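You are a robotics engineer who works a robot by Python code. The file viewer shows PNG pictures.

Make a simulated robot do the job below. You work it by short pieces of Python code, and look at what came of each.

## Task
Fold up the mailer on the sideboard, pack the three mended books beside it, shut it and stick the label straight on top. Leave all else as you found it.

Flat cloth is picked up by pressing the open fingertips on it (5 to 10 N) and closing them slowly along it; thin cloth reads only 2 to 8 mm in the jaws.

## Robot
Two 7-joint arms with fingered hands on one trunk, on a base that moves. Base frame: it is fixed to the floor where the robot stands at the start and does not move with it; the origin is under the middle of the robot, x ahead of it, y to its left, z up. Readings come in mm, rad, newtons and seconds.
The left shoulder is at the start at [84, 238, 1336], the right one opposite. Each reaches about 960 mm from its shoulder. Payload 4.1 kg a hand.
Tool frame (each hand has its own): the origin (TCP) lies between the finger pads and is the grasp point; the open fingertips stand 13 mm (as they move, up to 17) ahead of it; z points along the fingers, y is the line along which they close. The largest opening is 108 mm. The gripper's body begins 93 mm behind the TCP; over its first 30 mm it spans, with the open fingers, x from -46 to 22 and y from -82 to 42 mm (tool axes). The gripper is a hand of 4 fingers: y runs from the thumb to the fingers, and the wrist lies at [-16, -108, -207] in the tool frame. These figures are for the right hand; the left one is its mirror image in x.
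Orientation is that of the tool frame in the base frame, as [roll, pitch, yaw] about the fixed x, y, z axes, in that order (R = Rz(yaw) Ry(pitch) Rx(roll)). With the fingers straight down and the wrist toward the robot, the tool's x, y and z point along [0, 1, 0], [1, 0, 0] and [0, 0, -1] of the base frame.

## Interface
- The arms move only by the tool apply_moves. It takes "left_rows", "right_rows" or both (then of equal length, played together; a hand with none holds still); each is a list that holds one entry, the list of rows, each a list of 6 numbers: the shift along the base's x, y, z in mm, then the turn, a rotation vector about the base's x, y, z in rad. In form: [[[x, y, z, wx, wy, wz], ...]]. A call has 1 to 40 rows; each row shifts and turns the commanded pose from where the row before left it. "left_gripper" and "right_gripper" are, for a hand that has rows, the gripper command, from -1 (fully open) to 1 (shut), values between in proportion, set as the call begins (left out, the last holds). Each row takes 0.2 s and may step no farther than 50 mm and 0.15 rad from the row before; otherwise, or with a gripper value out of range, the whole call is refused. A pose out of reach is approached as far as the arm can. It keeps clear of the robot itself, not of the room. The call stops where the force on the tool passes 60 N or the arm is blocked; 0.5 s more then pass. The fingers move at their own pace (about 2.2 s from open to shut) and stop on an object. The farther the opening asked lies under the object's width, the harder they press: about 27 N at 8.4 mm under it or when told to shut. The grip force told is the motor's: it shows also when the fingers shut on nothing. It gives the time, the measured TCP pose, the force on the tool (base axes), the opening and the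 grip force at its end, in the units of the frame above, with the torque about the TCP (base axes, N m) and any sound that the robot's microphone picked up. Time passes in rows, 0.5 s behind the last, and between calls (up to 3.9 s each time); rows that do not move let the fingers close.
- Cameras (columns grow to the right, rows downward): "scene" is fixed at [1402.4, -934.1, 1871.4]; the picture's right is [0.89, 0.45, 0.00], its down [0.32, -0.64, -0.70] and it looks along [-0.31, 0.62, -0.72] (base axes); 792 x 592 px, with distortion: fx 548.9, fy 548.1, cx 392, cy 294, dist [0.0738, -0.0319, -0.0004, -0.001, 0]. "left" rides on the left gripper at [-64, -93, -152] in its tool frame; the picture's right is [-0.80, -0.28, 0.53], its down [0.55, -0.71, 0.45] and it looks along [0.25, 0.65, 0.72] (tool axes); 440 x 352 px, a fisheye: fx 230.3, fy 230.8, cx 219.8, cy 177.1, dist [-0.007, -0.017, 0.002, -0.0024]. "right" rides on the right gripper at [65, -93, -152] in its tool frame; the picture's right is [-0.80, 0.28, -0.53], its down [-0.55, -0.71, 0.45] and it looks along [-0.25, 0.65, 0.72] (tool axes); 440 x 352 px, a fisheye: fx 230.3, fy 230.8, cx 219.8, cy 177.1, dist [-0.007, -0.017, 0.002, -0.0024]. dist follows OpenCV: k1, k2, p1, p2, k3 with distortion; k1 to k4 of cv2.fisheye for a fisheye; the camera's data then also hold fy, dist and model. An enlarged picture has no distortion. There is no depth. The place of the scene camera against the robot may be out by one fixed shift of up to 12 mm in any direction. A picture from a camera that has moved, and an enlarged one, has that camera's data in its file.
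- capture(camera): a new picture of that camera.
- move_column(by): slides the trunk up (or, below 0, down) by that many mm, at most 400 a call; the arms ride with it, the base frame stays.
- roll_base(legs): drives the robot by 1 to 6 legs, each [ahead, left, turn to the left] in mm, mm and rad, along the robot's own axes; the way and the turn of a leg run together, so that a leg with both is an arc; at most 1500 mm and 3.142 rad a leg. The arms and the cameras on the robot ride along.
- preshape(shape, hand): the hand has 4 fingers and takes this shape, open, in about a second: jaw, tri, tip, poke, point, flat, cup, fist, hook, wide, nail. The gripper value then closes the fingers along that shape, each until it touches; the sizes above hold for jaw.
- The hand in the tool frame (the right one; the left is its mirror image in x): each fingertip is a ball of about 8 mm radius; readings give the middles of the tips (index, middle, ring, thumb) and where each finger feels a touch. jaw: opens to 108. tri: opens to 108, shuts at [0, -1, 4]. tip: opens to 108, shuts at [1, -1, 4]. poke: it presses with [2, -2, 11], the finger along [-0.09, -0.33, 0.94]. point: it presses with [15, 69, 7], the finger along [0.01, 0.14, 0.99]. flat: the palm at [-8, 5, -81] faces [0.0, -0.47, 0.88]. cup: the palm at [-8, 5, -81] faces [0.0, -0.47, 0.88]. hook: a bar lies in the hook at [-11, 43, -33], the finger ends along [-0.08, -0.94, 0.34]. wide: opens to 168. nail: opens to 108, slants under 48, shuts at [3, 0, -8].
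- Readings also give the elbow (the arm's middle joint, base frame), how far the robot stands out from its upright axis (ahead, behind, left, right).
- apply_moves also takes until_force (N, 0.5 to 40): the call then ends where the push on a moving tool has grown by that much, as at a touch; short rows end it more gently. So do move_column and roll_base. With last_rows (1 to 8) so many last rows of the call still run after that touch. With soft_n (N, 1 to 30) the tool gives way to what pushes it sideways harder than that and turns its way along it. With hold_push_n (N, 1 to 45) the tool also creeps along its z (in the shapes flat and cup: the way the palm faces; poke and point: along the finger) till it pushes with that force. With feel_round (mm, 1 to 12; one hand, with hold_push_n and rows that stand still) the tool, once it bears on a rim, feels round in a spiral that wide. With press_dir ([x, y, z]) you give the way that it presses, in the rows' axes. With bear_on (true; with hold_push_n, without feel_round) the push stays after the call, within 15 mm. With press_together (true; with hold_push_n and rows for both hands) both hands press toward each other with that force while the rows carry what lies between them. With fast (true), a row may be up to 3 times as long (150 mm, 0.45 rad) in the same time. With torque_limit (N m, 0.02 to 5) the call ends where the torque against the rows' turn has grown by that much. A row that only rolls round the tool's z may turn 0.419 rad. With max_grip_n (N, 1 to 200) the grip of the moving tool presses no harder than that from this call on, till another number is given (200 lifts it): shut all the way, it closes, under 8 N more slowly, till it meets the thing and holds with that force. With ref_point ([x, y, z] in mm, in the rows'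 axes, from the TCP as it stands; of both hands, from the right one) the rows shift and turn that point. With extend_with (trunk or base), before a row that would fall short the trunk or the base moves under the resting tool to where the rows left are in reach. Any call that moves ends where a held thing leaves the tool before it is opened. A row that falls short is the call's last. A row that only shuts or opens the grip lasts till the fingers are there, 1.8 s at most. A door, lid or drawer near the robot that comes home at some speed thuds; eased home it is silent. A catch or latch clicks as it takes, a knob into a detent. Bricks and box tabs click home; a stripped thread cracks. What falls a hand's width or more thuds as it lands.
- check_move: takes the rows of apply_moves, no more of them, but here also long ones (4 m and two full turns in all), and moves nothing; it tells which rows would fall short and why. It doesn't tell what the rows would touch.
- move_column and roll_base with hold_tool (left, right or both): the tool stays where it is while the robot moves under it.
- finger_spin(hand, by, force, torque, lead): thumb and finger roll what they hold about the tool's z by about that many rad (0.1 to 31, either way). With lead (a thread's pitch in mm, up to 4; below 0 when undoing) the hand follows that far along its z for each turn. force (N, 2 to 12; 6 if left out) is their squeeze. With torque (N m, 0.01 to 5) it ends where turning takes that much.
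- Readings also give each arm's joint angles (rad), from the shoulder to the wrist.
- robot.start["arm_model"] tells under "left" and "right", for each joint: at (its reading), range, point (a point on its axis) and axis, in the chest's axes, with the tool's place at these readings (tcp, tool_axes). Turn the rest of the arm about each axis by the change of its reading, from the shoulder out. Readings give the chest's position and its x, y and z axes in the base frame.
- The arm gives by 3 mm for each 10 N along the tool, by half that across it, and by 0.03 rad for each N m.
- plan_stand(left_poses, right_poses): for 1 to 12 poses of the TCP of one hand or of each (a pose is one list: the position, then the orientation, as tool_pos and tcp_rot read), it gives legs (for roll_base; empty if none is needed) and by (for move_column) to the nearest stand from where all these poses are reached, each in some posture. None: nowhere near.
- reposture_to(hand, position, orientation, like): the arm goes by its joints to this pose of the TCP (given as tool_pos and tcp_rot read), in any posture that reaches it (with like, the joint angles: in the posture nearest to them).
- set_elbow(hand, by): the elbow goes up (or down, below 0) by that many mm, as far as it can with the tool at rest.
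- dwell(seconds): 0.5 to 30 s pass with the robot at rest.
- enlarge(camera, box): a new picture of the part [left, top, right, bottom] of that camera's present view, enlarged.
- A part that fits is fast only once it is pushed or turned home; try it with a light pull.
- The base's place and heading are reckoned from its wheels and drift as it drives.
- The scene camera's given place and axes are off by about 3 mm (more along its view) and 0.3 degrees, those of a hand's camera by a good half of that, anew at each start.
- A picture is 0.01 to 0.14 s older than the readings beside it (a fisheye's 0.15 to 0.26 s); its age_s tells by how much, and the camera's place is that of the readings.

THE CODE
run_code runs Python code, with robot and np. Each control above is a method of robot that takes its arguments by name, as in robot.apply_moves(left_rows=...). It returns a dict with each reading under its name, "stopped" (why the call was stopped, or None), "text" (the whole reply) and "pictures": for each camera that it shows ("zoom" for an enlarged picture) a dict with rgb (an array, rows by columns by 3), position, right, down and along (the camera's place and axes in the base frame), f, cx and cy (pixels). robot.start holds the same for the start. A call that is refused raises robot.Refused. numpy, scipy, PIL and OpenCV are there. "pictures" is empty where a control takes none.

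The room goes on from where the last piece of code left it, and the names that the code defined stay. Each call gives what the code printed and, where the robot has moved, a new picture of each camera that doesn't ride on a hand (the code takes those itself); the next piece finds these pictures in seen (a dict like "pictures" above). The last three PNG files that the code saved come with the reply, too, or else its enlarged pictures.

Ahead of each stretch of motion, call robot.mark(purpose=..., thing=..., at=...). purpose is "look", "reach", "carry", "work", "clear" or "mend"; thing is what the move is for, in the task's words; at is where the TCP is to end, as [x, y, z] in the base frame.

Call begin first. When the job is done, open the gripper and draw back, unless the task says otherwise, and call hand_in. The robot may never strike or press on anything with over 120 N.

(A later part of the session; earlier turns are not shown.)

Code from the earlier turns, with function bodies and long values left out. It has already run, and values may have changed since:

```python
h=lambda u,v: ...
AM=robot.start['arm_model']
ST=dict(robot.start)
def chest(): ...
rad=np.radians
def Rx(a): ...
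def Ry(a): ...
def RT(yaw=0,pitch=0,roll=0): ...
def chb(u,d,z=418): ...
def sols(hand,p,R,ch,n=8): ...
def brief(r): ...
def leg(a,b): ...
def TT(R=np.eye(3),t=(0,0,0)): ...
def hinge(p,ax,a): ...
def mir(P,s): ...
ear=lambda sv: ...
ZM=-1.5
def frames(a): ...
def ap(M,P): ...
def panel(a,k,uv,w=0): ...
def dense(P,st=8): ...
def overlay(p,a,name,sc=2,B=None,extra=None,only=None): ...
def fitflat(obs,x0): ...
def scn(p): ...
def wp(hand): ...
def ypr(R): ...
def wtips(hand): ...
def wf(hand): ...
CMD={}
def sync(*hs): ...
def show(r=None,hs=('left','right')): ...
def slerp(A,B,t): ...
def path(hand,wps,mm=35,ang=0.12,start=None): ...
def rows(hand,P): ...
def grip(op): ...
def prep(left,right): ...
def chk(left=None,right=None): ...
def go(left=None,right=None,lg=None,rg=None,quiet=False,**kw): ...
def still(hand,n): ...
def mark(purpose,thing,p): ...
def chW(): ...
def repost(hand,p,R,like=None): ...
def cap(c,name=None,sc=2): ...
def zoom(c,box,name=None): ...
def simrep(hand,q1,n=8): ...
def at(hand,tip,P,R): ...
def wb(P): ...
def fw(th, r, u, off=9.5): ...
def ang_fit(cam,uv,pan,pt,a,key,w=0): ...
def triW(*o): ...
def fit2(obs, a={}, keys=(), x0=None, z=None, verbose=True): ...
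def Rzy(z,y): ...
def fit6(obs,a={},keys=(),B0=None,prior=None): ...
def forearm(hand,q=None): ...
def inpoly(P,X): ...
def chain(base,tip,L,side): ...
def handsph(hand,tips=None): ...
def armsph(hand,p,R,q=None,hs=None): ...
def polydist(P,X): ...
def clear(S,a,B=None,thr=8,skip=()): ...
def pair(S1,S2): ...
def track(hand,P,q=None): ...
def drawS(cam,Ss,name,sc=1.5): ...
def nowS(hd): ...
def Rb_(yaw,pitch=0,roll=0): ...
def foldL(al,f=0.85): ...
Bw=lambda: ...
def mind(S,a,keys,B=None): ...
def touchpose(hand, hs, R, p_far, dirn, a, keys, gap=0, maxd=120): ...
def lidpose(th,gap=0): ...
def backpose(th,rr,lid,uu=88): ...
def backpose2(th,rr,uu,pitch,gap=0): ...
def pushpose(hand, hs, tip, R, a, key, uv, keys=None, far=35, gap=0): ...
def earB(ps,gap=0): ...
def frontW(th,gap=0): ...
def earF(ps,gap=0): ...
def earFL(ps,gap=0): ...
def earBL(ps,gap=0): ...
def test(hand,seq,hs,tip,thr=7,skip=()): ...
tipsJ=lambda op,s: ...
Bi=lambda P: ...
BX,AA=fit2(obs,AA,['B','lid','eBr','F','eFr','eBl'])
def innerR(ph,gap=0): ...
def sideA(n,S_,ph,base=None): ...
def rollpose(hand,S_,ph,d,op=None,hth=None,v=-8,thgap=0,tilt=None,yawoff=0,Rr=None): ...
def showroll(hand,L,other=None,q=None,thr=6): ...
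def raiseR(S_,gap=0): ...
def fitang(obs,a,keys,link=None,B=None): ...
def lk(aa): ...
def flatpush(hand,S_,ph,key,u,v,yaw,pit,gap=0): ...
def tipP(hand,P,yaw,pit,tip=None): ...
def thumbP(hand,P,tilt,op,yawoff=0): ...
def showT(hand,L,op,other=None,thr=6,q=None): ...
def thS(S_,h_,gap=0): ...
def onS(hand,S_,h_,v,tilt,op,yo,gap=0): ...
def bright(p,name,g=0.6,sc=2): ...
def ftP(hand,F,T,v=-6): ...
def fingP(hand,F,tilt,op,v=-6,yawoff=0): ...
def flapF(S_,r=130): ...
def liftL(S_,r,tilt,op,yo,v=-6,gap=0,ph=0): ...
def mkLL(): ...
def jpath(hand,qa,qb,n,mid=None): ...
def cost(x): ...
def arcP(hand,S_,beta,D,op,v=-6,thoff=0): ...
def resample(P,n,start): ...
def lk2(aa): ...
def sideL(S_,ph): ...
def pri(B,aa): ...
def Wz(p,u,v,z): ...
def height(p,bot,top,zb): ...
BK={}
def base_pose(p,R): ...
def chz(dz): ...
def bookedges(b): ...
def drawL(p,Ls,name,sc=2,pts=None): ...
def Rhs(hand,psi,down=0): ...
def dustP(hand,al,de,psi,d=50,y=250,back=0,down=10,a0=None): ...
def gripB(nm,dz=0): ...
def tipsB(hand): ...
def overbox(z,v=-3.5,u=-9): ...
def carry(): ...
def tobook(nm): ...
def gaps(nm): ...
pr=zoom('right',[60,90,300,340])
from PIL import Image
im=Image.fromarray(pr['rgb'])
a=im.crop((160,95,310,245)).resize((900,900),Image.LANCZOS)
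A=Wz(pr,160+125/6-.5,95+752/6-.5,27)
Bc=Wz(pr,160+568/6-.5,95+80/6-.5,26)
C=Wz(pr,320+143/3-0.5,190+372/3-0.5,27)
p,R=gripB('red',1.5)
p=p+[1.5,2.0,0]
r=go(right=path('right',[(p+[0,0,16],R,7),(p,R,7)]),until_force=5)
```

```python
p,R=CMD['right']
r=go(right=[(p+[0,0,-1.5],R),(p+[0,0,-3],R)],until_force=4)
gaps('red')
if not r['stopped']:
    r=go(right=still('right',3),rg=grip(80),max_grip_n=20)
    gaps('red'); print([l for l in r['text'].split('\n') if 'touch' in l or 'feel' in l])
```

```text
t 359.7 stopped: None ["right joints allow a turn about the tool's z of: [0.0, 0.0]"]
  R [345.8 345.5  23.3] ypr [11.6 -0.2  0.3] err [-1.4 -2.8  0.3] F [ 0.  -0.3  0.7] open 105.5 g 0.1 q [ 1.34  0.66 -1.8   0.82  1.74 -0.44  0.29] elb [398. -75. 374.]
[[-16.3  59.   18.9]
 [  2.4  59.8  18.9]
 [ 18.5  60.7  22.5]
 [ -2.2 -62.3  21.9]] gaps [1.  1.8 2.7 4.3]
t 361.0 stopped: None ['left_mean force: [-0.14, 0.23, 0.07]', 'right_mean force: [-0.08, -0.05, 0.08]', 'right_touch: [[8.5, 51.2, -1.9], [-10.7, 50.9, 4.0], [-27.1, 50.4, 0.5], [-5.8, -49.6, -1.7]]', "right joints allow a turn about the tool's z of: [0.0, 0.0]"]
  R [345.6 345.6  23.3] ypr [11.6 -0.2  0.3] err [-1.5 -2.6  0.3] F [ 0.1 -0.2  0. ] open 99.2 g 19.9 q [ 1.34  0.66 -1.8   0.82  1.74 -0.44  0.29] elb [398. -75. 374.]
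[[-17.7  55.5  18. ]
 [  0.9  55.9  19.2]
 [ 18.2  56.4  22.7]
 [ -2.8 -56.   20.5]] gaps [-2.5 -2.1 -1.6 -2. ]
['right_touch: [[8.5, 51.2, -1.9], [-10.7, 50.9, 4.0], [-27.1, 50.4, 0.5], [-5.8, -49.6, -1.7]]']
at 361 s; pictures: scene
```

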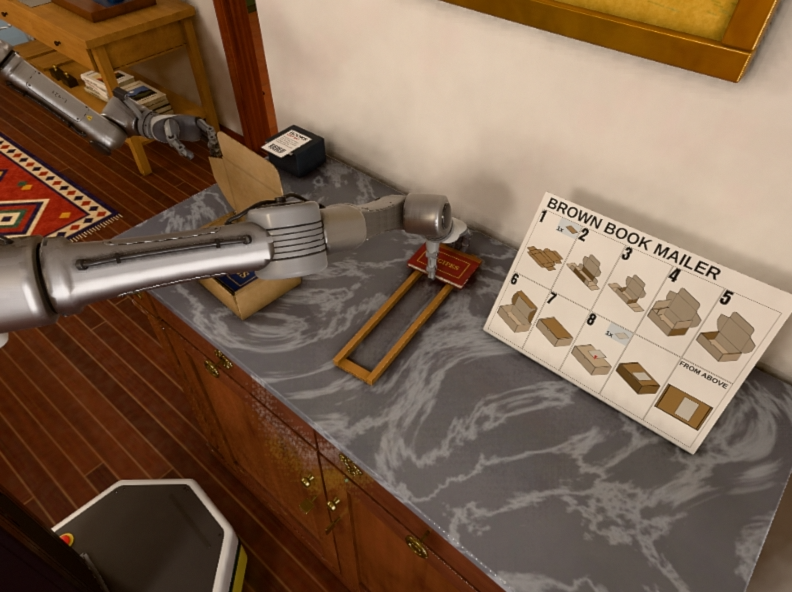

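```python
p,R=CMD['right']; R1=Rb_(0,0)
P=path('right',[(p+[0,0,18],R,9),(p+[0,-15,60],R,25),(np.array([338,230,112]),slerp(R,R1,.25)),(wb([288,110,120]),slerp(R,R1,.5)),(wb([262,35,120]),slerp(R,R1,.7)),(wb([200,-15,122]),slerp(R,R1,.9)),(wb([90,-20,122]),R1),(wb([10,-14,115]),R1,30),(*overbox(100,-8),15)],mm=42)
print(len(P)); print(chk(right=P))
# clearance of the book's corners from dust flap/lid
for q,Q in P[6:]:
    c=[ap(Bi(),q+Q@[x-9,y,0]) if callable(Bi) else None for x in(-71,71) for y in(-58,68)]
    print(np.round(np.min(c,0),0),np.round(np.max(c,0),0))
```

```text
22
check 22 rows: every row is in reach
right fingertips at the last pose, as now bent (base frame): [[690.0, -253.0, 1109.0], [708.0, -258.0, 1110.0], [725.0, -264.0, 1114.0], [672.0, -364.0, 1111.0]]
{'stopped': None, 'text': 'every row is in reach\nright fingertips at the last pose, as now bent (base frame): [[690.0, -253.0, 1109.0], [708.0, -258.0, 1110.0], [725.0, -264.0, 1114.0], [672.0, -364.0, 1111.0]]', 'every row is in reach': '', 'right fingertips at the last pose, as now bent (base frame)': [[690.0, -253.0, 1109.0], [708.0, -258.0, 1110.0], [725.0, -264.0, 1114.0], [672.0, -364.0, 1111.0]], 'pictures': {}}
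Traceback (most recent call last):
  File "code176", line 6, in <module>
    c=[ap(Bi(),q+Q@[x-9,y,0]) if callable(Bi) else None for x in(-71,71) for y in(-58,68)]
          ~~^^
TypeError: <lambda>() missing 1 required positional argument: 'P'
at 361 s; pictures: scene
```

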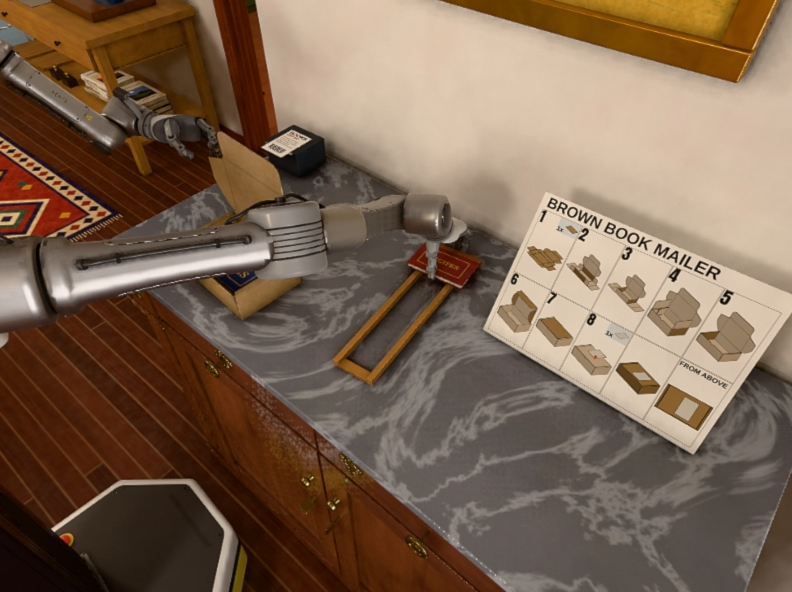

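```python
for q,Q in P[6:]:
    c=[Bi(q+Q@[x-9,y,0]) for x in(-71,71) for y in(-58,68)]
    print(np.round(np.min(c,0),0),np.round(np.max(c,0),0))
```

```text
[235. 141. 112.] [393. 285. 112.]
[230. 110. 114.] [386. 252. 114.]
[225.  78. 117.] [379. 218. 117.]
[220.  47. 120.] [373. 185. 120.]
[208.  10. 120.] [359. 146. 120.]
[196. -26. 120.] [345. 107. 120.]
[167. -50. 121.] [313.  81. 121.]
[137. -74. 122.] [281.  54. 122.]
[101. -75. 122.] [244.  52. 122.]
[ 64. -77. 122.] [207.  50. 122.]
[ 28. -78. 122.] [170.  48. 122.]
[  1. -76. 120.] [143.  50. 120.]
[-25. -74. 117.] [117.  52. 117.]
[-52. -72. 115.] [ 90.  54. 115.]
[-62. -69. 108.] [ 81.  57. 108.]
[-71. -66. 100.] [ 71.  60. 100.]
at 361 s; pictures: none, as the robot has not moved
```

```python
mark('carry','red book RECIPES',overbox(33,-4)[0])
r=go(right=P)
pr=cap('right'); overlay(pr,AA,'a.png') if False else None
pl=cap('left')
bright(pr,'a.png',1.0,2); bright(pl,'b.png',1.0,2)
print([l for l in r['text'].split('\n') if 'touch' in l])
```

```text
t 366.7 stopped: None ['right_touch: [[9.1, 50.6, -1.1], [-10.6, 51.3, 4.0], [-27.2, 50.6, 0.1], [-6.1, -48.7, -1.1]]', "right joints allow a turn about the tool's z of: [1.047, -4.712]"]
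  R [ 27.8   5.3 102.1] ypr [ 1.8 -0.1  0.2] err [-2.2 -0.6  1.6] F [ 0.5 -0.2 -0.9] open 98.9 g 20.1 q [ 1.46  0.62 -1.79  2.23  0.61 -1.44  2.1 ] elb [371. -66. 420.]
['right_touch: [[9.1, 50.6, -1.1], [-10.6, 51.3, 4.0], [-27.2, 50.6, 0.1], [-6.1, -48.7, -1.1]]']
at 367 s; pictures: scene, a.png, b.png
```

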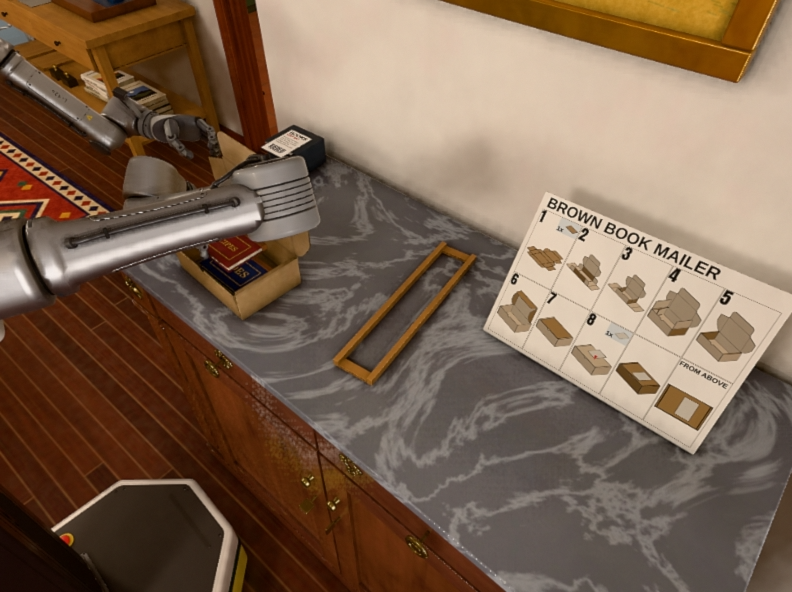

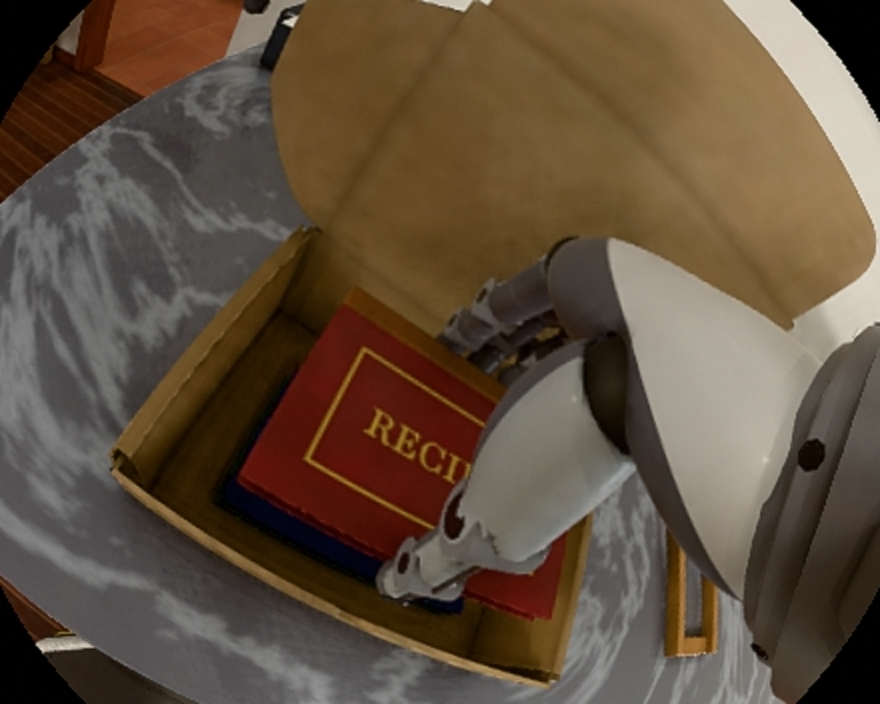

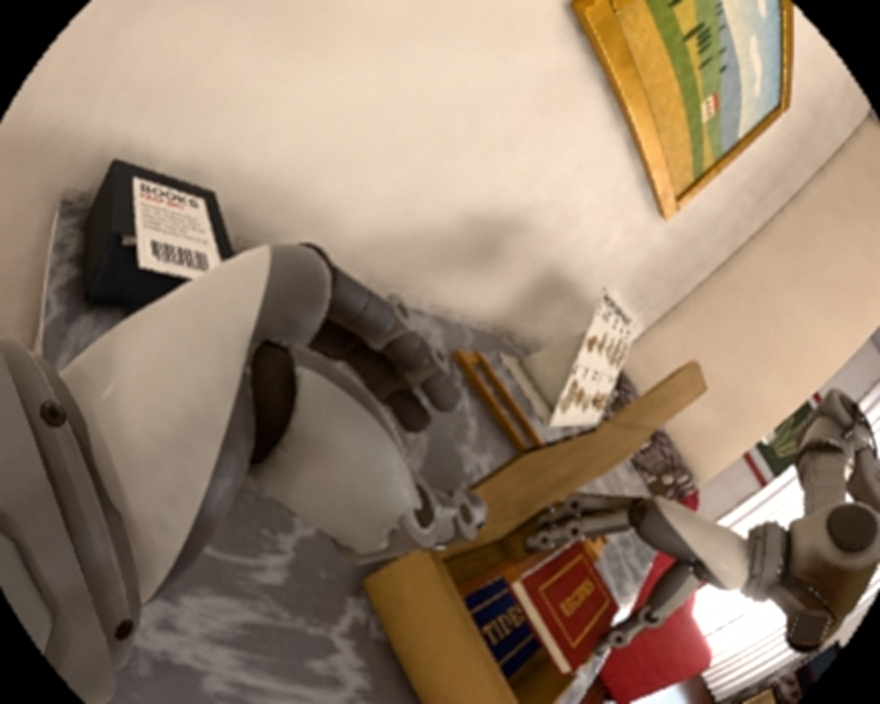

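```python
r=go(right=path('right',[(*overbox(75,-5,-7.5),14),(*overbox(46,-4,-7.5),10)]))
if not r['stopped']:
    r=go(right=path('right',[(*overbox(29,-4,-7.5),3)]),until_force=3)
pr=cap('right'); bright(pr,'a.png',1.0,2)
```

```text
t 368.2 stopped: None ['right_touch: [[8.7, 50.4, -1.4], [-9.8, 50.5, 3.9], [-27.2, 50.6, -0.1], [-5.9, -49.0, -0.7]]', "right joints allow a turn about the tool's z of: [1.222, -5.061]"]
  R [29.6  8.4 46.3] ypr [ 1.8 -0.1  0.2] err [-1.8 -1.5 -0.2] F [-0.2 -0.4 -1.7] open 98.9 g 20.5 q [ 1.37  0.58 -1.85  2.14  0.5  -1.4   2.11] elb [367. -69. 381.]
t 369.9 stopped: stopped in row 6 (right hand): the force on the tool changed by as much as was asked; the commanded pose now lies on the row's line, as far along as the tool got ['right_touch: [[8.5, 49.5, -1.5], [-10.7, 50.9, 3.2], [-26.9, 50.0, 0.0], [-6.3, -49.4, -1.2]]', "right joints allow a turn about the tool's z of: [1.222, -5.061]", "stopped in row 6 (right hand): the force on the tool changed by as much as was asked; the commanded pose now lies on the row's line, as far along as the tool got"]
  R [30.   8.  37.8] ypr [1.9 0.1 0.3] err [0. 0. 0.] F [ 0.1 -0.4 -0.7] open 98.7 g 19.5 q [ 1.35  0.57 -1.86  2.12  0.47 -1.4   2.11] elb [367. -70. 371.]
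at 370 s; pictures: scene, a.png
```

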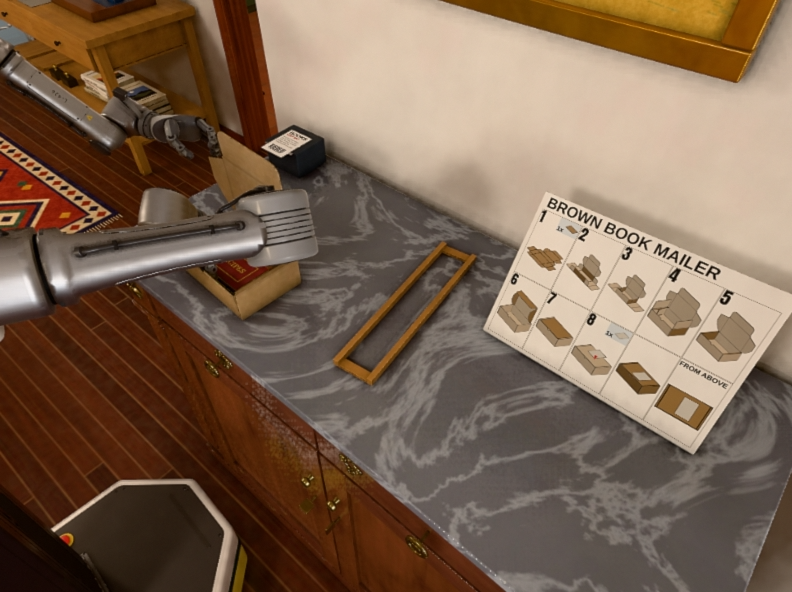

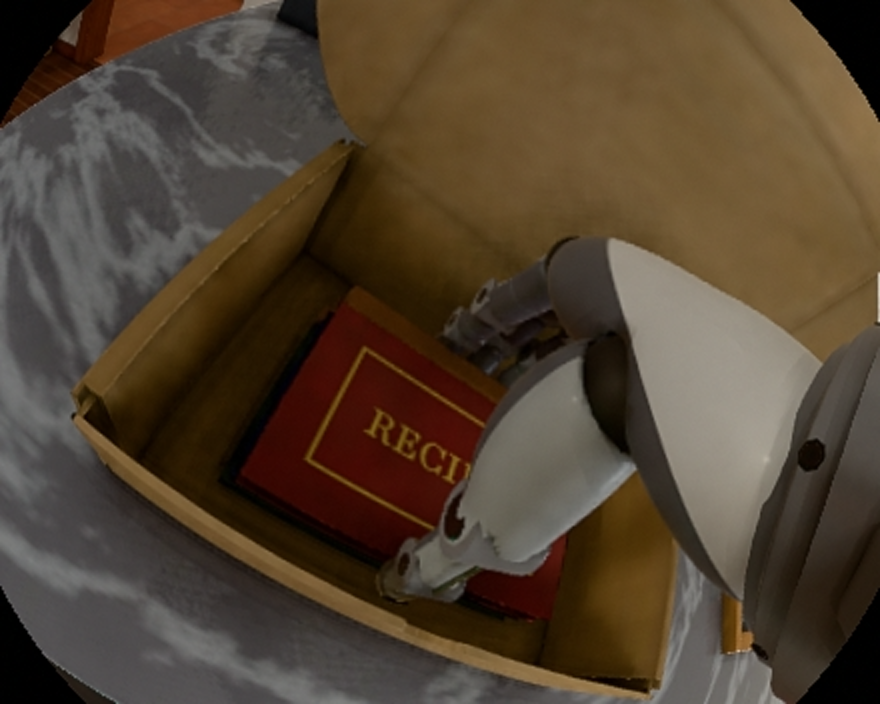

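```python
pl=zoom('left',[170,140,400,352]); ps=zoom('scene',[160,110,340,290])
overlay(pl,AA,'a.png',2,only=('lid','T','Dr','Dl','B','Sl'))
overlay(ps,AA,'b.png',2,only=('lid','T','Dr','Dl','B','Sr','F'))
print(ZM)
```

```text
-1.5
at 370 s; pictures: a.png, b.png
```

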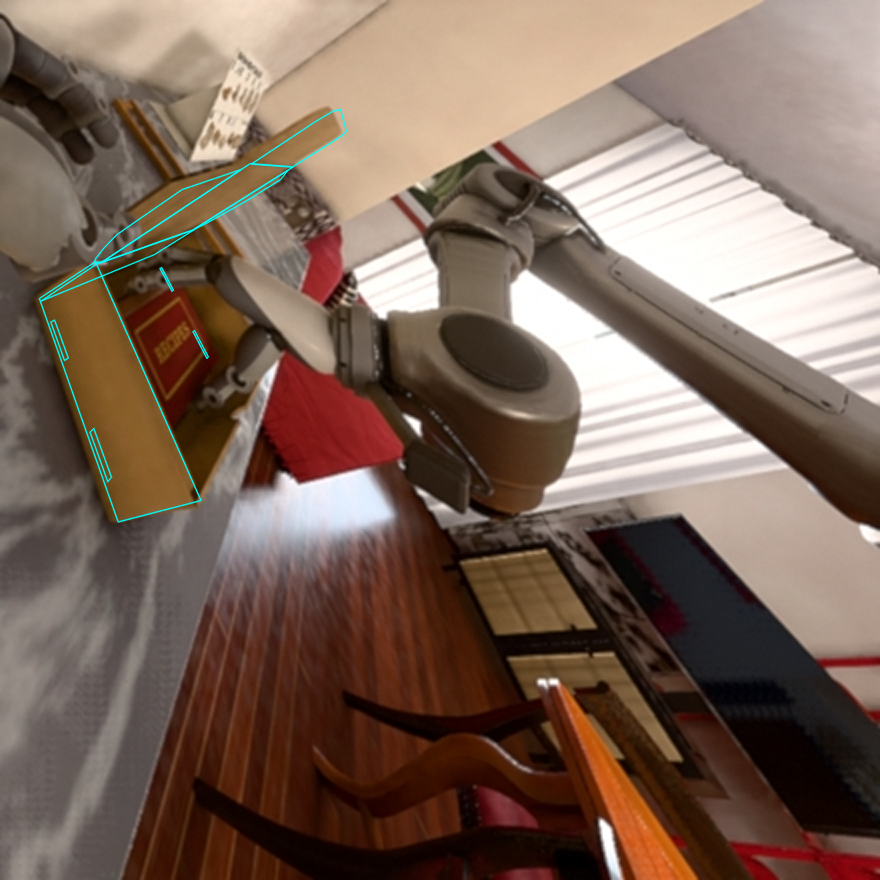

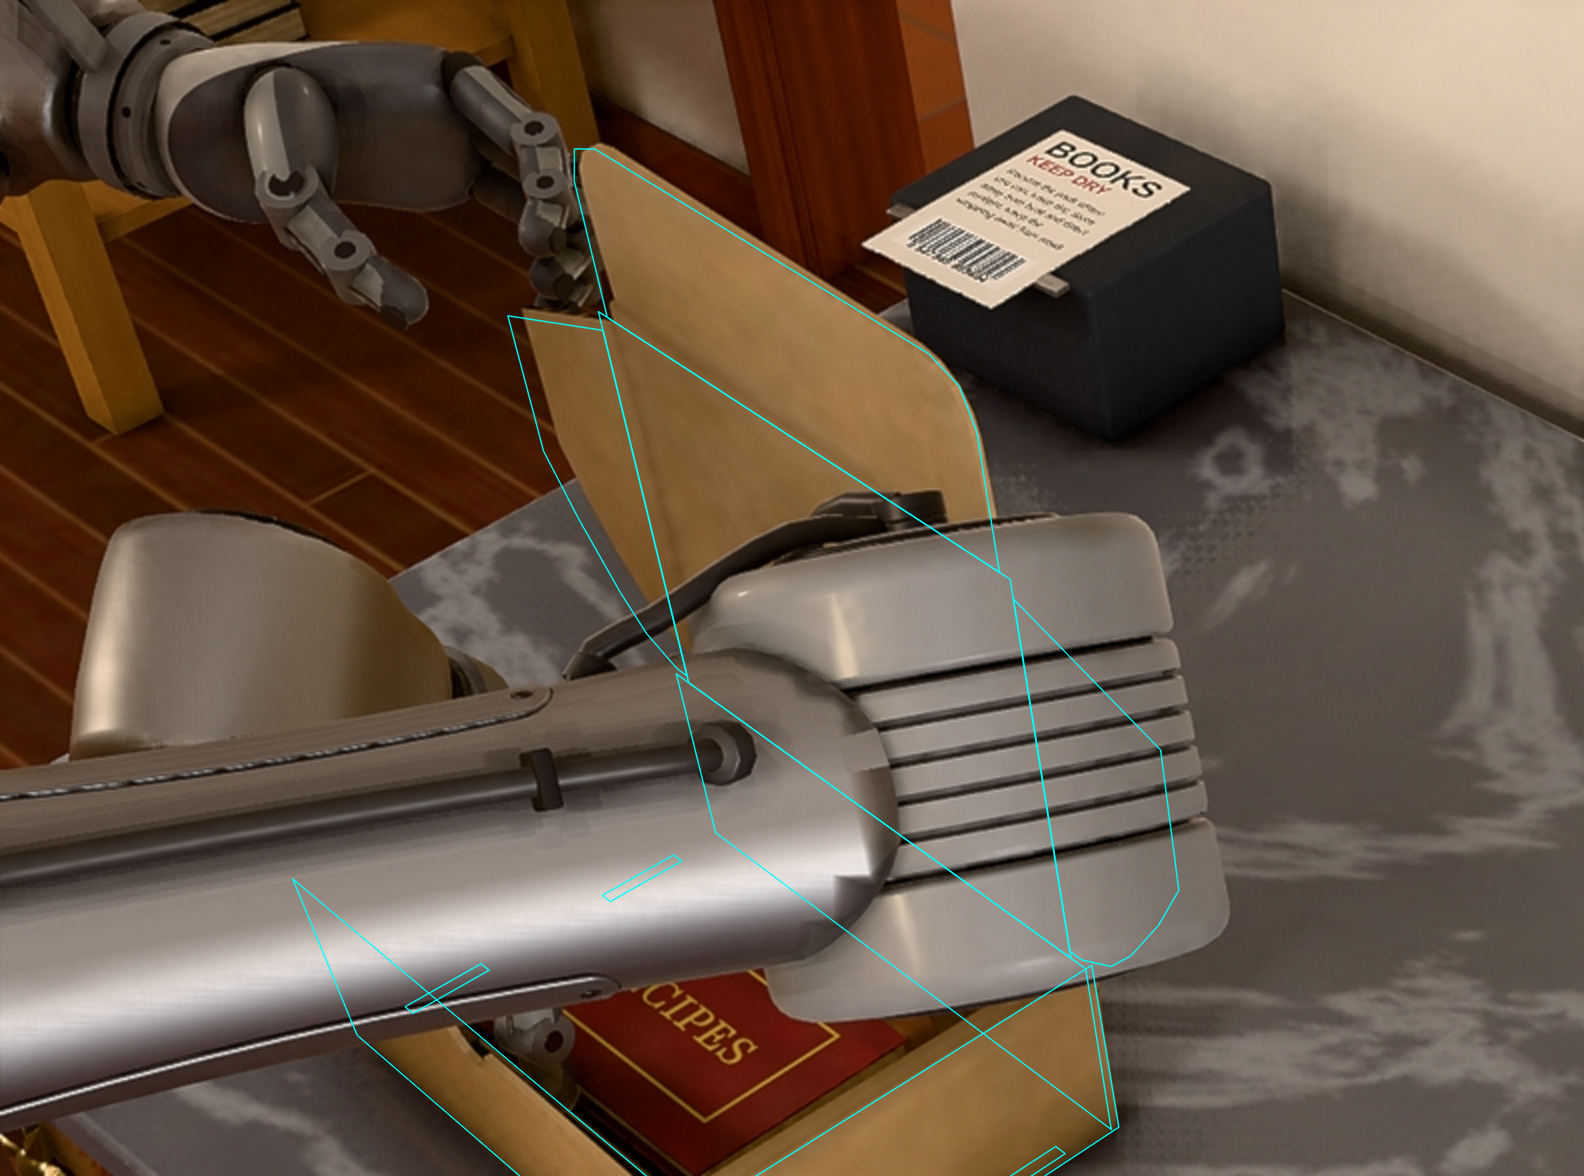

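```python
def tuckP(tau,de=0,beta=35,u=74,d=46,back=0,lag=0,a0=None):
    a={**(a0 or AA),'T':tau}; a['lid']=a['lid']+de
    M=Bw()@frames({**a,'T':tau-lag})['T']; ex,ey,ez=M[:3,0],M[:3,1],M[:3,2]
    R=Rzy(-(np.cos(rad(beta))*ex+np.sin(rad(beta))*ey),-ez)
    P=wb(panel(a,'T',[(u,300+d)],-1.5)[0])
    return (P-R@[0,0,3.5+back],R),a
hs3=handsph('right',tipsJ(3,1))
q0=np.array(ST['right_joint angles'])
for beta in (35,55):
    print('beta',beta)
    p,R=CMD['right']
    app=path('right',[(p+[0,0,70],R),(wb([30,-5,200]),slerp(R,tuckP(0,beta=beta)[0][1],.3)),(wb([90,30,300]),slerp(R,tuckP(0,beta=beta)[0][1],.8)),tuckP(0,beta=beta,back=50)[0]])
    qs=track('right',app); q=qs[-1]; print(len(app),q)
    seq=[tuckP(t,beta=beta,lag=t*0.12) for t in (0,20,40,60,80,95,105)]
    qs=track('right',[s[0] for s in seq],q)
    for ((p_,R_),a),q_ in zip(seq,qs):
        S=armsph('right',p_,R_,q_,hs3); print(a['T'],Bi(p_).round(),q_,'wrist',Bi(S[0][S[2].index('wrist')]).round(),clear(S,a,thr=15,skip=('tip0','tip1','tip2','tip3')))
    (p_,R_),a=dustP('right',0,0,-5,d=48,back=50); qs2=track('right',path('right',[(p_,R_)],start=seq[3][0]),qs[3]); print('dust',qs2[-1])
print(AM['right']['range'])
```

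```text
beta 35
11 [ 0.98  1.29 -1.06  2.19  0.94 -0.45  1.76]
0 [ 77.  79. 269.] [ 0.91  1.14 -1.02  2.18  0.77 -0.55  1.84] wrist [262. -12. 387.] th-T:5 f0-T:7 f2-T:8 f1-T:9
20 [ 77.  63. 267.] [ 0.64  1.04 -0.86  2.21  0.31 -0.5   1.83] wrist [262. -60. 351.] th-T:5 f2-T:7 f0-T:7 f1-T:8
40 [ 77.  49. 259.] [ 0.4   0.88 -0.71  2.17 -0.06 -0.35  1.71] wrist [264. -93. 300.] th-T:4 f2-T:6 f0-T:8 f1-T:8
60 [ 77.  38. 246.] [ 0.21  0.66 -0.56  2.06 -0.33 -0.05  1.55] wrist [ 266. -107.  242.] th-T:4 f2-T:5 f1-T:8 f0-T:8
80 [ 77.  32. 231.] [ 0.11  0.42 -0.41  1.89 -0.45  0.34  1.3 ] wrist [ 268. -101.  181.] th-T:4 f2-T:4 f1-T:7 f0-T:8
95 [ 77.  31. 218.] [ 0.1   0.3  -0.34  1.75 -0.46  0.63  1.09] wrist [270. -83. 137.] th-T:4 f2-T:4 f1-T:7 f0-T:9
105 [ 77.  32. 210.] [ 0.12  0.26 -0.31  1.64 -0.43  0.82  0.94] wrist [270. -66. 111.] f2-T:3 th-T:3 f1-T:7 f0-T:9
dust [ 0.74  1.23 -1.29  1.71  0.52  0.5   2.1 ]
beta 55
11 [ 1.24  1.24 -1.15  2.23  1.03 -0.84  1.67]
0 [ 76.  79. 270.] [ 1.17  1.13 -1.17  2.22  0.87 -0.87  1.75] wrist [212. -11. 443.] th-T:5 f0-T:7 f2-T:8 f1-T:9
20 [ 76.  63. 268.] [ 0.93  1.11 -1.11  2.32  0.32 -0.88  1.86] wrist [210. -77. 406.] th-T:5 f2-T:7 f0-T:7 f1-T:9
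40 [ 76.  48. 259.] [ 0.67  1.02 -1.02  2.31 -0.21 -0.83  1.86] wrist [ 210. -127.  349.] th-T:4 f2-T:7 f0-T:8 f1-T:8
60 [ 76.  37. 247.] [ 0.4   0.86 -0.86  2.18 -0.73 -0.62  1.89] wrist [ 209. -157.  279.] th-T:4 f2-T:6 f0-T:8 f1-T:8
80 [ 76.  31. 231.] [ 0.2   0.68 -0.58  1.97 -1.72 -0.31  2.57] wrist [ 198. -168.  198.] th-T:3 f2-T:6 f1-T:8 f0-T:8
95 [ 76.  30. 218.] [ 0.37  0.82 -0.86  1.84 -1.97 -0.73  2.81] wrist [ 195. -155.  137.] th-T:3 f2-T:5 f1-T:8 f0-T:8
105 [ 76.  32. 210.] [ 0.49  0.84 -1.03  1.72 -2.03 -0.98  2.83] wrist [ 195. -139.  101.] th-T:3 f2-T:5 f1-T:8 f0-T:9
dust [ 0.73  1.22 -1.27  1.71  0.51  0.5   2.11]
[[-1.15192, 2.96706], [-0.40143, 2.56563], [-2.56563, 2.56563], [0.03491, 2.51327], [-2.86234, 2.86234], [-2.00713, 2.00713], [-3.00197, 3.00197]]
at 370 s; pictures: none, as the robot has not moved
```

```python
p,R=CMD['right']; Rt=tuckP(0)[0][1]
st=(p+[0,0,35],R)
APP=path('right',[(wb([-5,-8,110]),R,30),(wb([35,-12,200]),slerp(R,Rt,.3)),(wb([105,15,285]),slerp(R,Rt,.7)),(wb([135,55,308]),slerp(R,Rt,.95),30),(*tuckP(0,back=60)[0],20),(*tuckP(0,back=32)[0],16)],mm=42,start=st)
qs=track('right',APP)
for i,((p_,R_),q_) in enumerate(zip(APP,qs)):
    op=max(36,106-i*9)
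    S=armsph('right',p_,R_,q_,handsph('right',tipsJ(op,1))); print(Bi(p_).round(),q_,clear(S,AA,thr=15),pair(S,nowS('left')))
_=chk(right=[st]+APP)
```

```text
[-7. -7. 91.] [ 1.39  0.64 -1.75  2.21  0.56 -1.45  2.05] f1-lid:4 f2-lid:9 tip3-F:10 f0-lid:12 tip2-lid:14 tip1-lid:14 tip0-lid:14 f0/tip1:190
[ -5.  -8. 110.] [ 1.39  0.66 -1.7   2.24  0.59 -1.49  2.02] f1-lid:8 f2-lid:12 f0/tip0:188
[  8.  -9. 140.] [ 1.35  0.76 -1.62  2.32  0.58 -1.44  2.01] f1-lid:11 f0/tip0:201
[ 22. -11. 170.] [ 1.32  0.87 -1.54  2.38  0.59 -1.37  1.99] f1-lid:14 f0/tip0:214
[ 35. -12. 200.] [ 1.29  0.97 -1.45  2.43  0.62 -1.3   1.97]  tip0/tip0:229
[ 53.  -5. 221.] [ 1.24  1.07 -1.37  2.45  0.64 -1.18  1.94] f1-T:12 tip0/tip0:246
[ 70.   1. 242.] [ 1.19  1.16 -1.29  2.45  0.68 -1.05  1.92] f1-T:8 tip0/tip0:265
[ 88.   8. 264.] [ 1.14  1.25 -1.22  2.44  0.74 -0.92  1.89] f1-T:10 tip0/tip0:286
[105.  15. 285.] [ 1.1   1.33 -1.16  2.42  0.8  -0.78  1.86]  tip0/tip0:308
[120.  35. 296.] [ 1.04  1.36 -1.11  2.35  0.87 -0.62  1.82]  tip0/tip0:322
[135.  55. 308.] [ 1.01  1.39 -1.08  2.27  0.96 -0.46  1.76]  tip0/tip0:338
[131.  67. 306.] [ 1.    1.35 -1.07  2.23  0.98 -0.45  1.75]  tip0/tip0:333
[126.  80. 304.] [ 0.99  1.31 -1.06  2.19  0.99 -0.44  1.73]  tip0/tip0:327
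[115.  80. 296.] [ 0.96  1.27 -1.04  2.19  0.94 -0.47  1.75]  tip0/tip0:314
[103.  80. 288.] [ 0.93  1.23 -1.01  2.19  0.89 -0.51  1.77]  tip0/tip0:300
check 16 rows: every row is in reach
right fingertips at the last pose, as now bent (base frame): [[825.0, -202.0, 1304.0], [835.0, -206.0, 1290.0], [848.0, -210.0, 1278.0], [802.0, -311.0, 1294.0]]
at 370 s; pictures: scene
```

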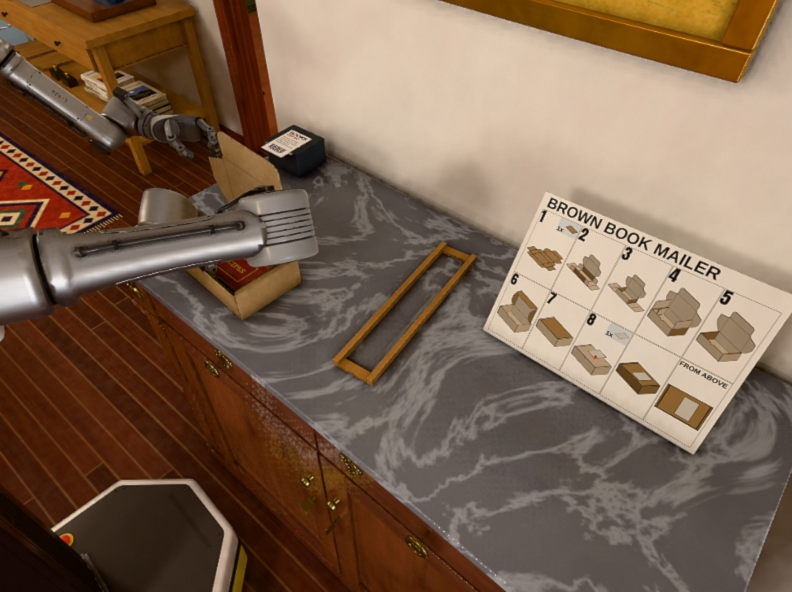

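```python
p,R=CMD['right']
r=go(right=[(p+[0,0,-2.5],R)])
mark('clear','red book RECIPES',p+[0,0,35])
p,R=CMD['right']
r=go(right=[(p+[0,0,0.5],R)]*2+path('right',[(p+[0,0,14],R,7),(p+[0,0,38],R,24)],start=(p+[0,0,.5],R)),rg=-1)
pr0=cap('right')
APP=path('right',[(wb([-5,-9,112]),R,30),(wb([35,-18,200]),slerp(R,Rt,.3)),(wb([105,6,285]),slerp(R,Rt,.7)),(wb([135,53,308]),slerp(R,Rt,.95),30),(*tuckP(0,back=60)[0],20),(*tuckP(0,back=36)[0],13)],mm=42)
mark('reach','tuck flap of the mailer',tuckP(0)[0][0])
r=go(right=APP,rg=grip(36))
pr=cap('right'); overlay(pr,AA,'a.png',2,extra=tipsB('right')); bright(pr0,'b.png',1.0,2)
```

```text
t 370.6 stopped: None ['right_touch: [[8.8, 50.1, -1.3], [-9.4, 51.3, 4.3], [-26.5, 51.2, -0.3], [-5.4, -49.1, -0.6]]', "right joints allow a turn about the tool's z of: [1.222, -5.061]"]
  R [30.1  7.6 37.5] ypr [1.5 0.2 0.3] err [ 0.  -0.4  2.2] F [-0.3  1.3  4.4] open 98.7 g 20.4 q [ 1.35  0.57 -1.86  2.12  0.47 -1.4   2.12] elb [367. -71. 367.]
t 373.5 stopped: None ["right joints allow a turn about the tool's z of: [1.222, -4.887]"]
  R [30.2  8.8 74.6] ypr [1.5 0.2 0.3] err [0.1 0.8 1.3] F [-0.2 -0.7 -0.6] open 105.7 g 0.0 q [ 1.4   0.6  -1.82  2.18  0.53 -1.43  2.11] elb [373. -68. 394.]
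t 377.9 stopped: None ["right joints allow a turn about the tool's z of: [2.618, -6.283]"]
  R [142.5  96.8 290.6] ypr [ 0.2 -1.8 54.9] err [-0.2 -0.2 -0. ] F [ 0.9 -0.  -0.2] open 36.4 g 0.2 q [ 1.17  1.31 -1.33  2.19  0.71 -0.35  2.03] elb [ 589. -226.  438.]
at 378 s; pictures: scene, a.png, b.png
```

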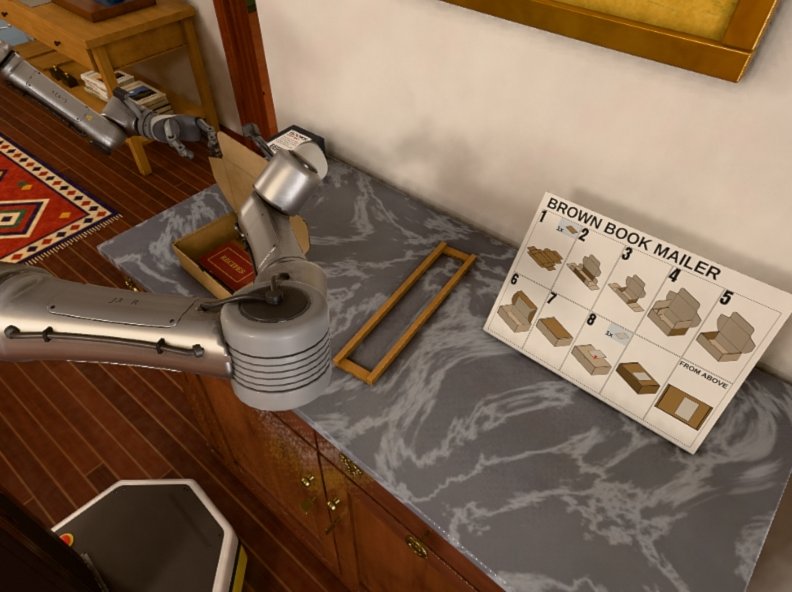

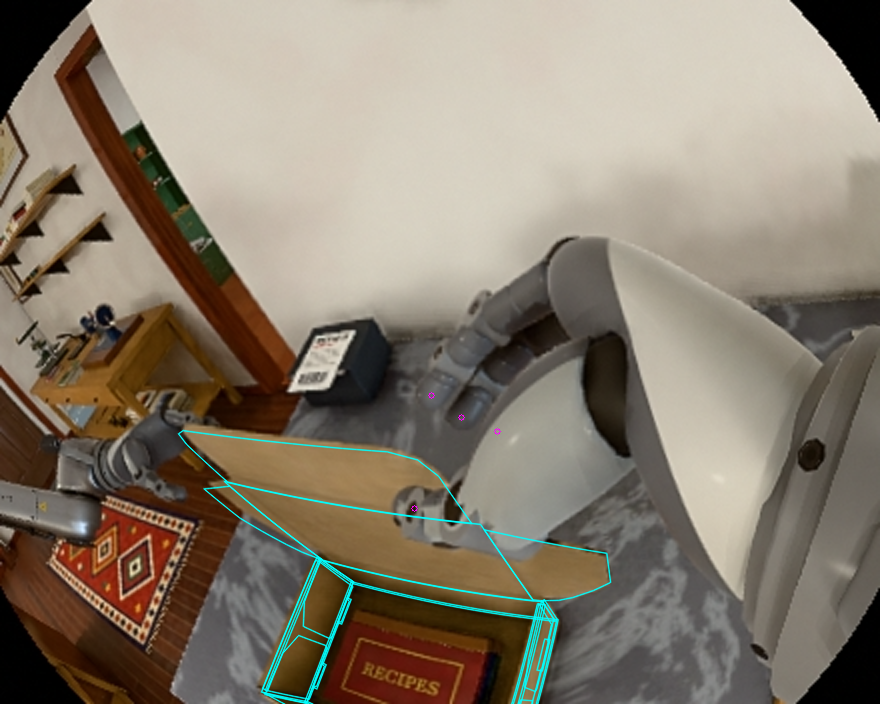

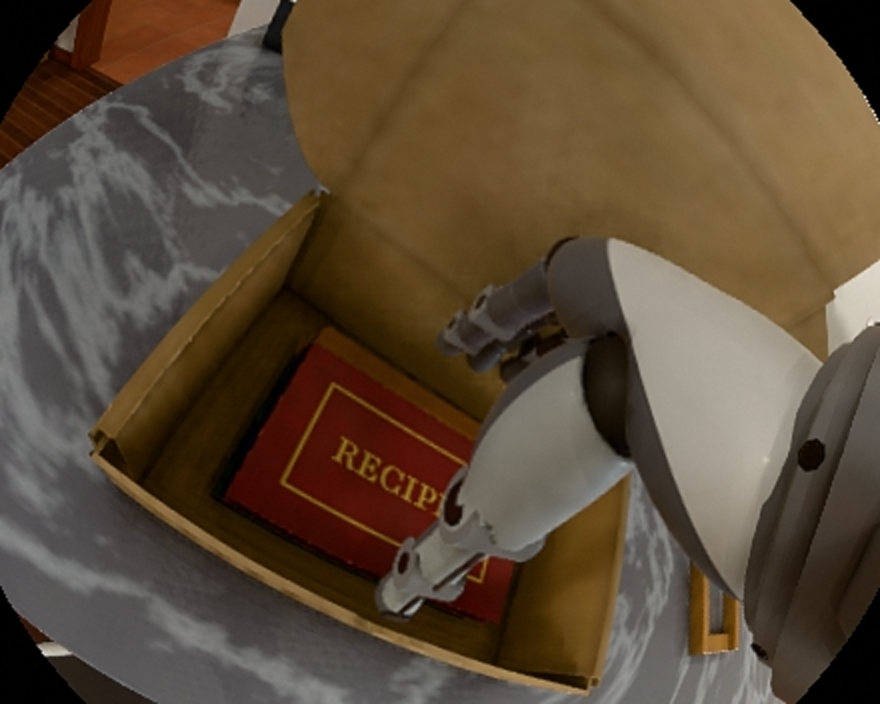

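```python
z1=zoom('right',[80,195,200,315]); z2=zoom('right',[190,205,320,335])
overlay(z1,AA,'a.png',2,only=('lid','T','Dl','Dr','B')); overlay(z2,AA,'b.png',2,only=('lid','T','Dl','Dr','B'),extra=tipsB('right'))
bright(z1,'c.png',1.2,2)
```

```text
at 378 s; pictures: a.png, b.png, c.png
```

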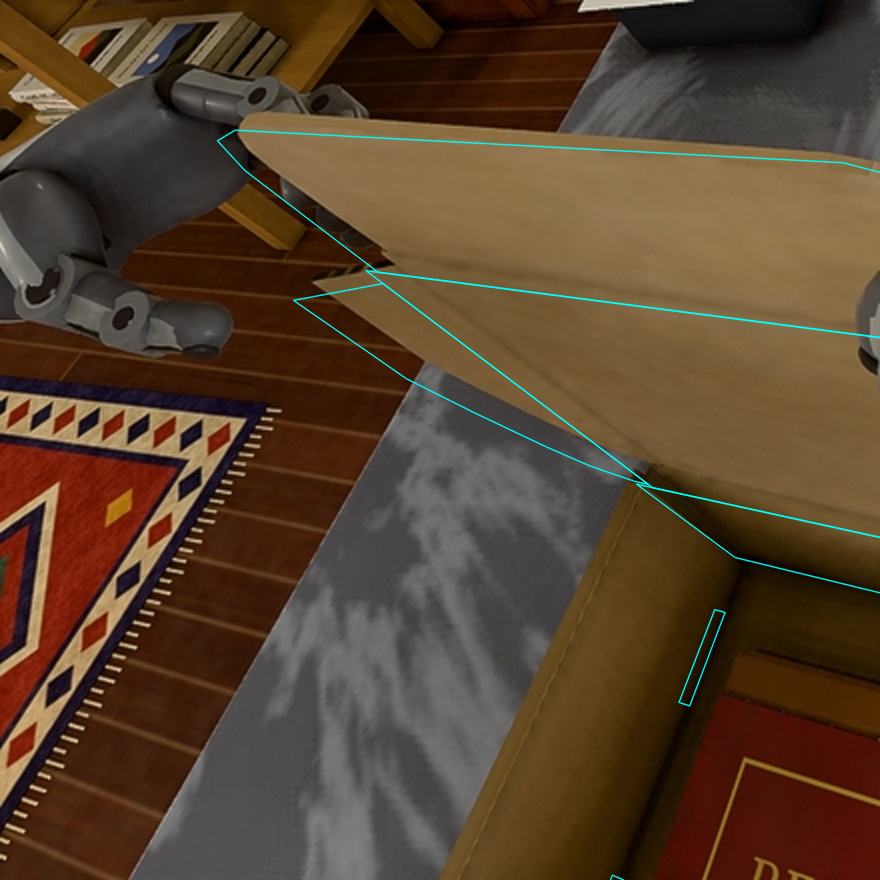

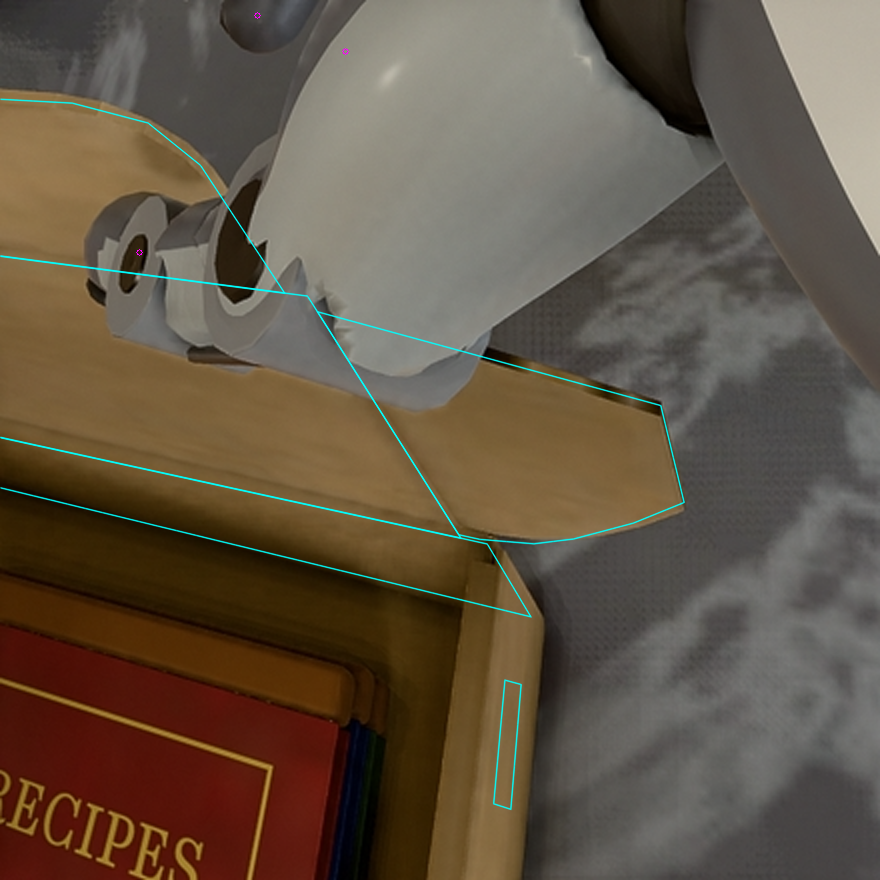

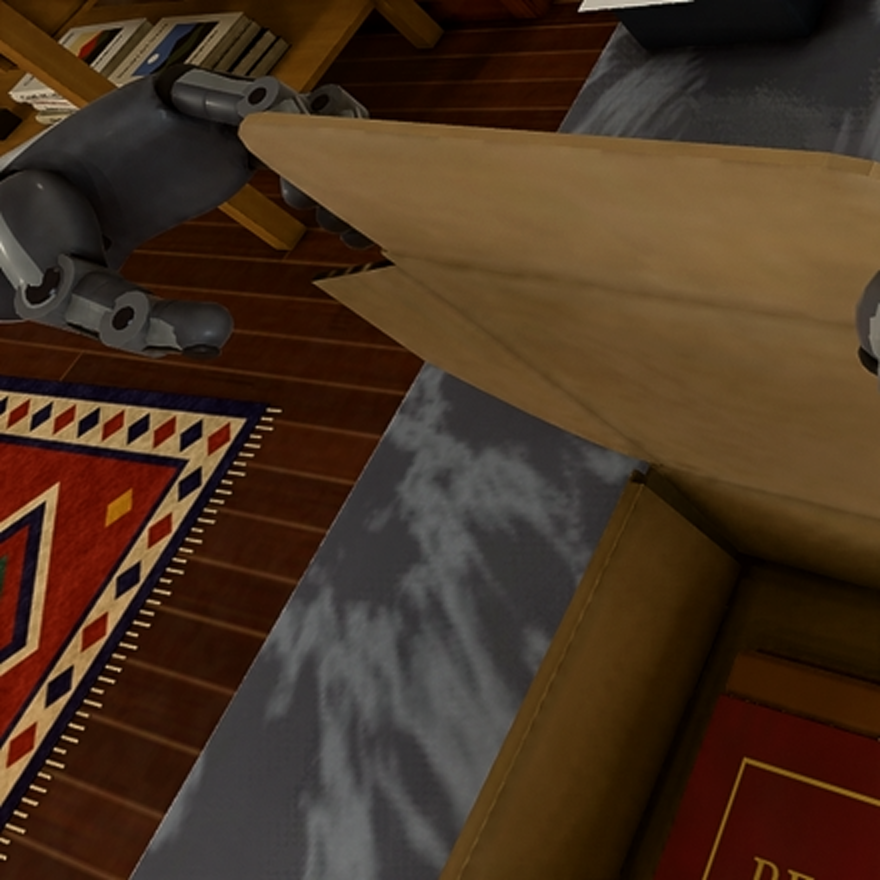

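```python
z3=zoom('right',[120,270,240,352]); bright(z3,'c.png',1.3,2)
ps=zoom('scene',[160,120,330,290]); overlay(ps,AA,'a.png',1,only=('lid','T','Dr','Dl','B','Sr','F','Sl'))
obs=[(z1,*h(313,283),'Dl',(-170,271),0),(z1,*h(393,266),'Dl',(-106,293),0),(z2,*h(660,415),'Dr',(170,271),0),(z2,*h(684,510),'Dr',(170,217),0),
     (z1,*h(648,468),'lid',(-106,151),0),(z2,*h(459,538),'Dr',(106,153),0)]
B1,a1=fit2(obs,AA,('lid','Dl'))
B2,a2=fit2(obs,AA,('lid',))
overlay(pr0,a2,'b.png',2,B=B2)
```

```text
pose [36.59 16.14  0.26] {'lid': np.float64(-0.3), 'Dl': np.float64(-0.3)} res mm [2.6 0.2 0.3 0.6 3.8 0.8]
pose [36.55 16.16  0.23] {'lid': np.float64(-0.3)} res mm [2.6 0.4 0.3 0.6 3.8 0.8]
at 378 s; pictures: c.png, a.png, b.png
```

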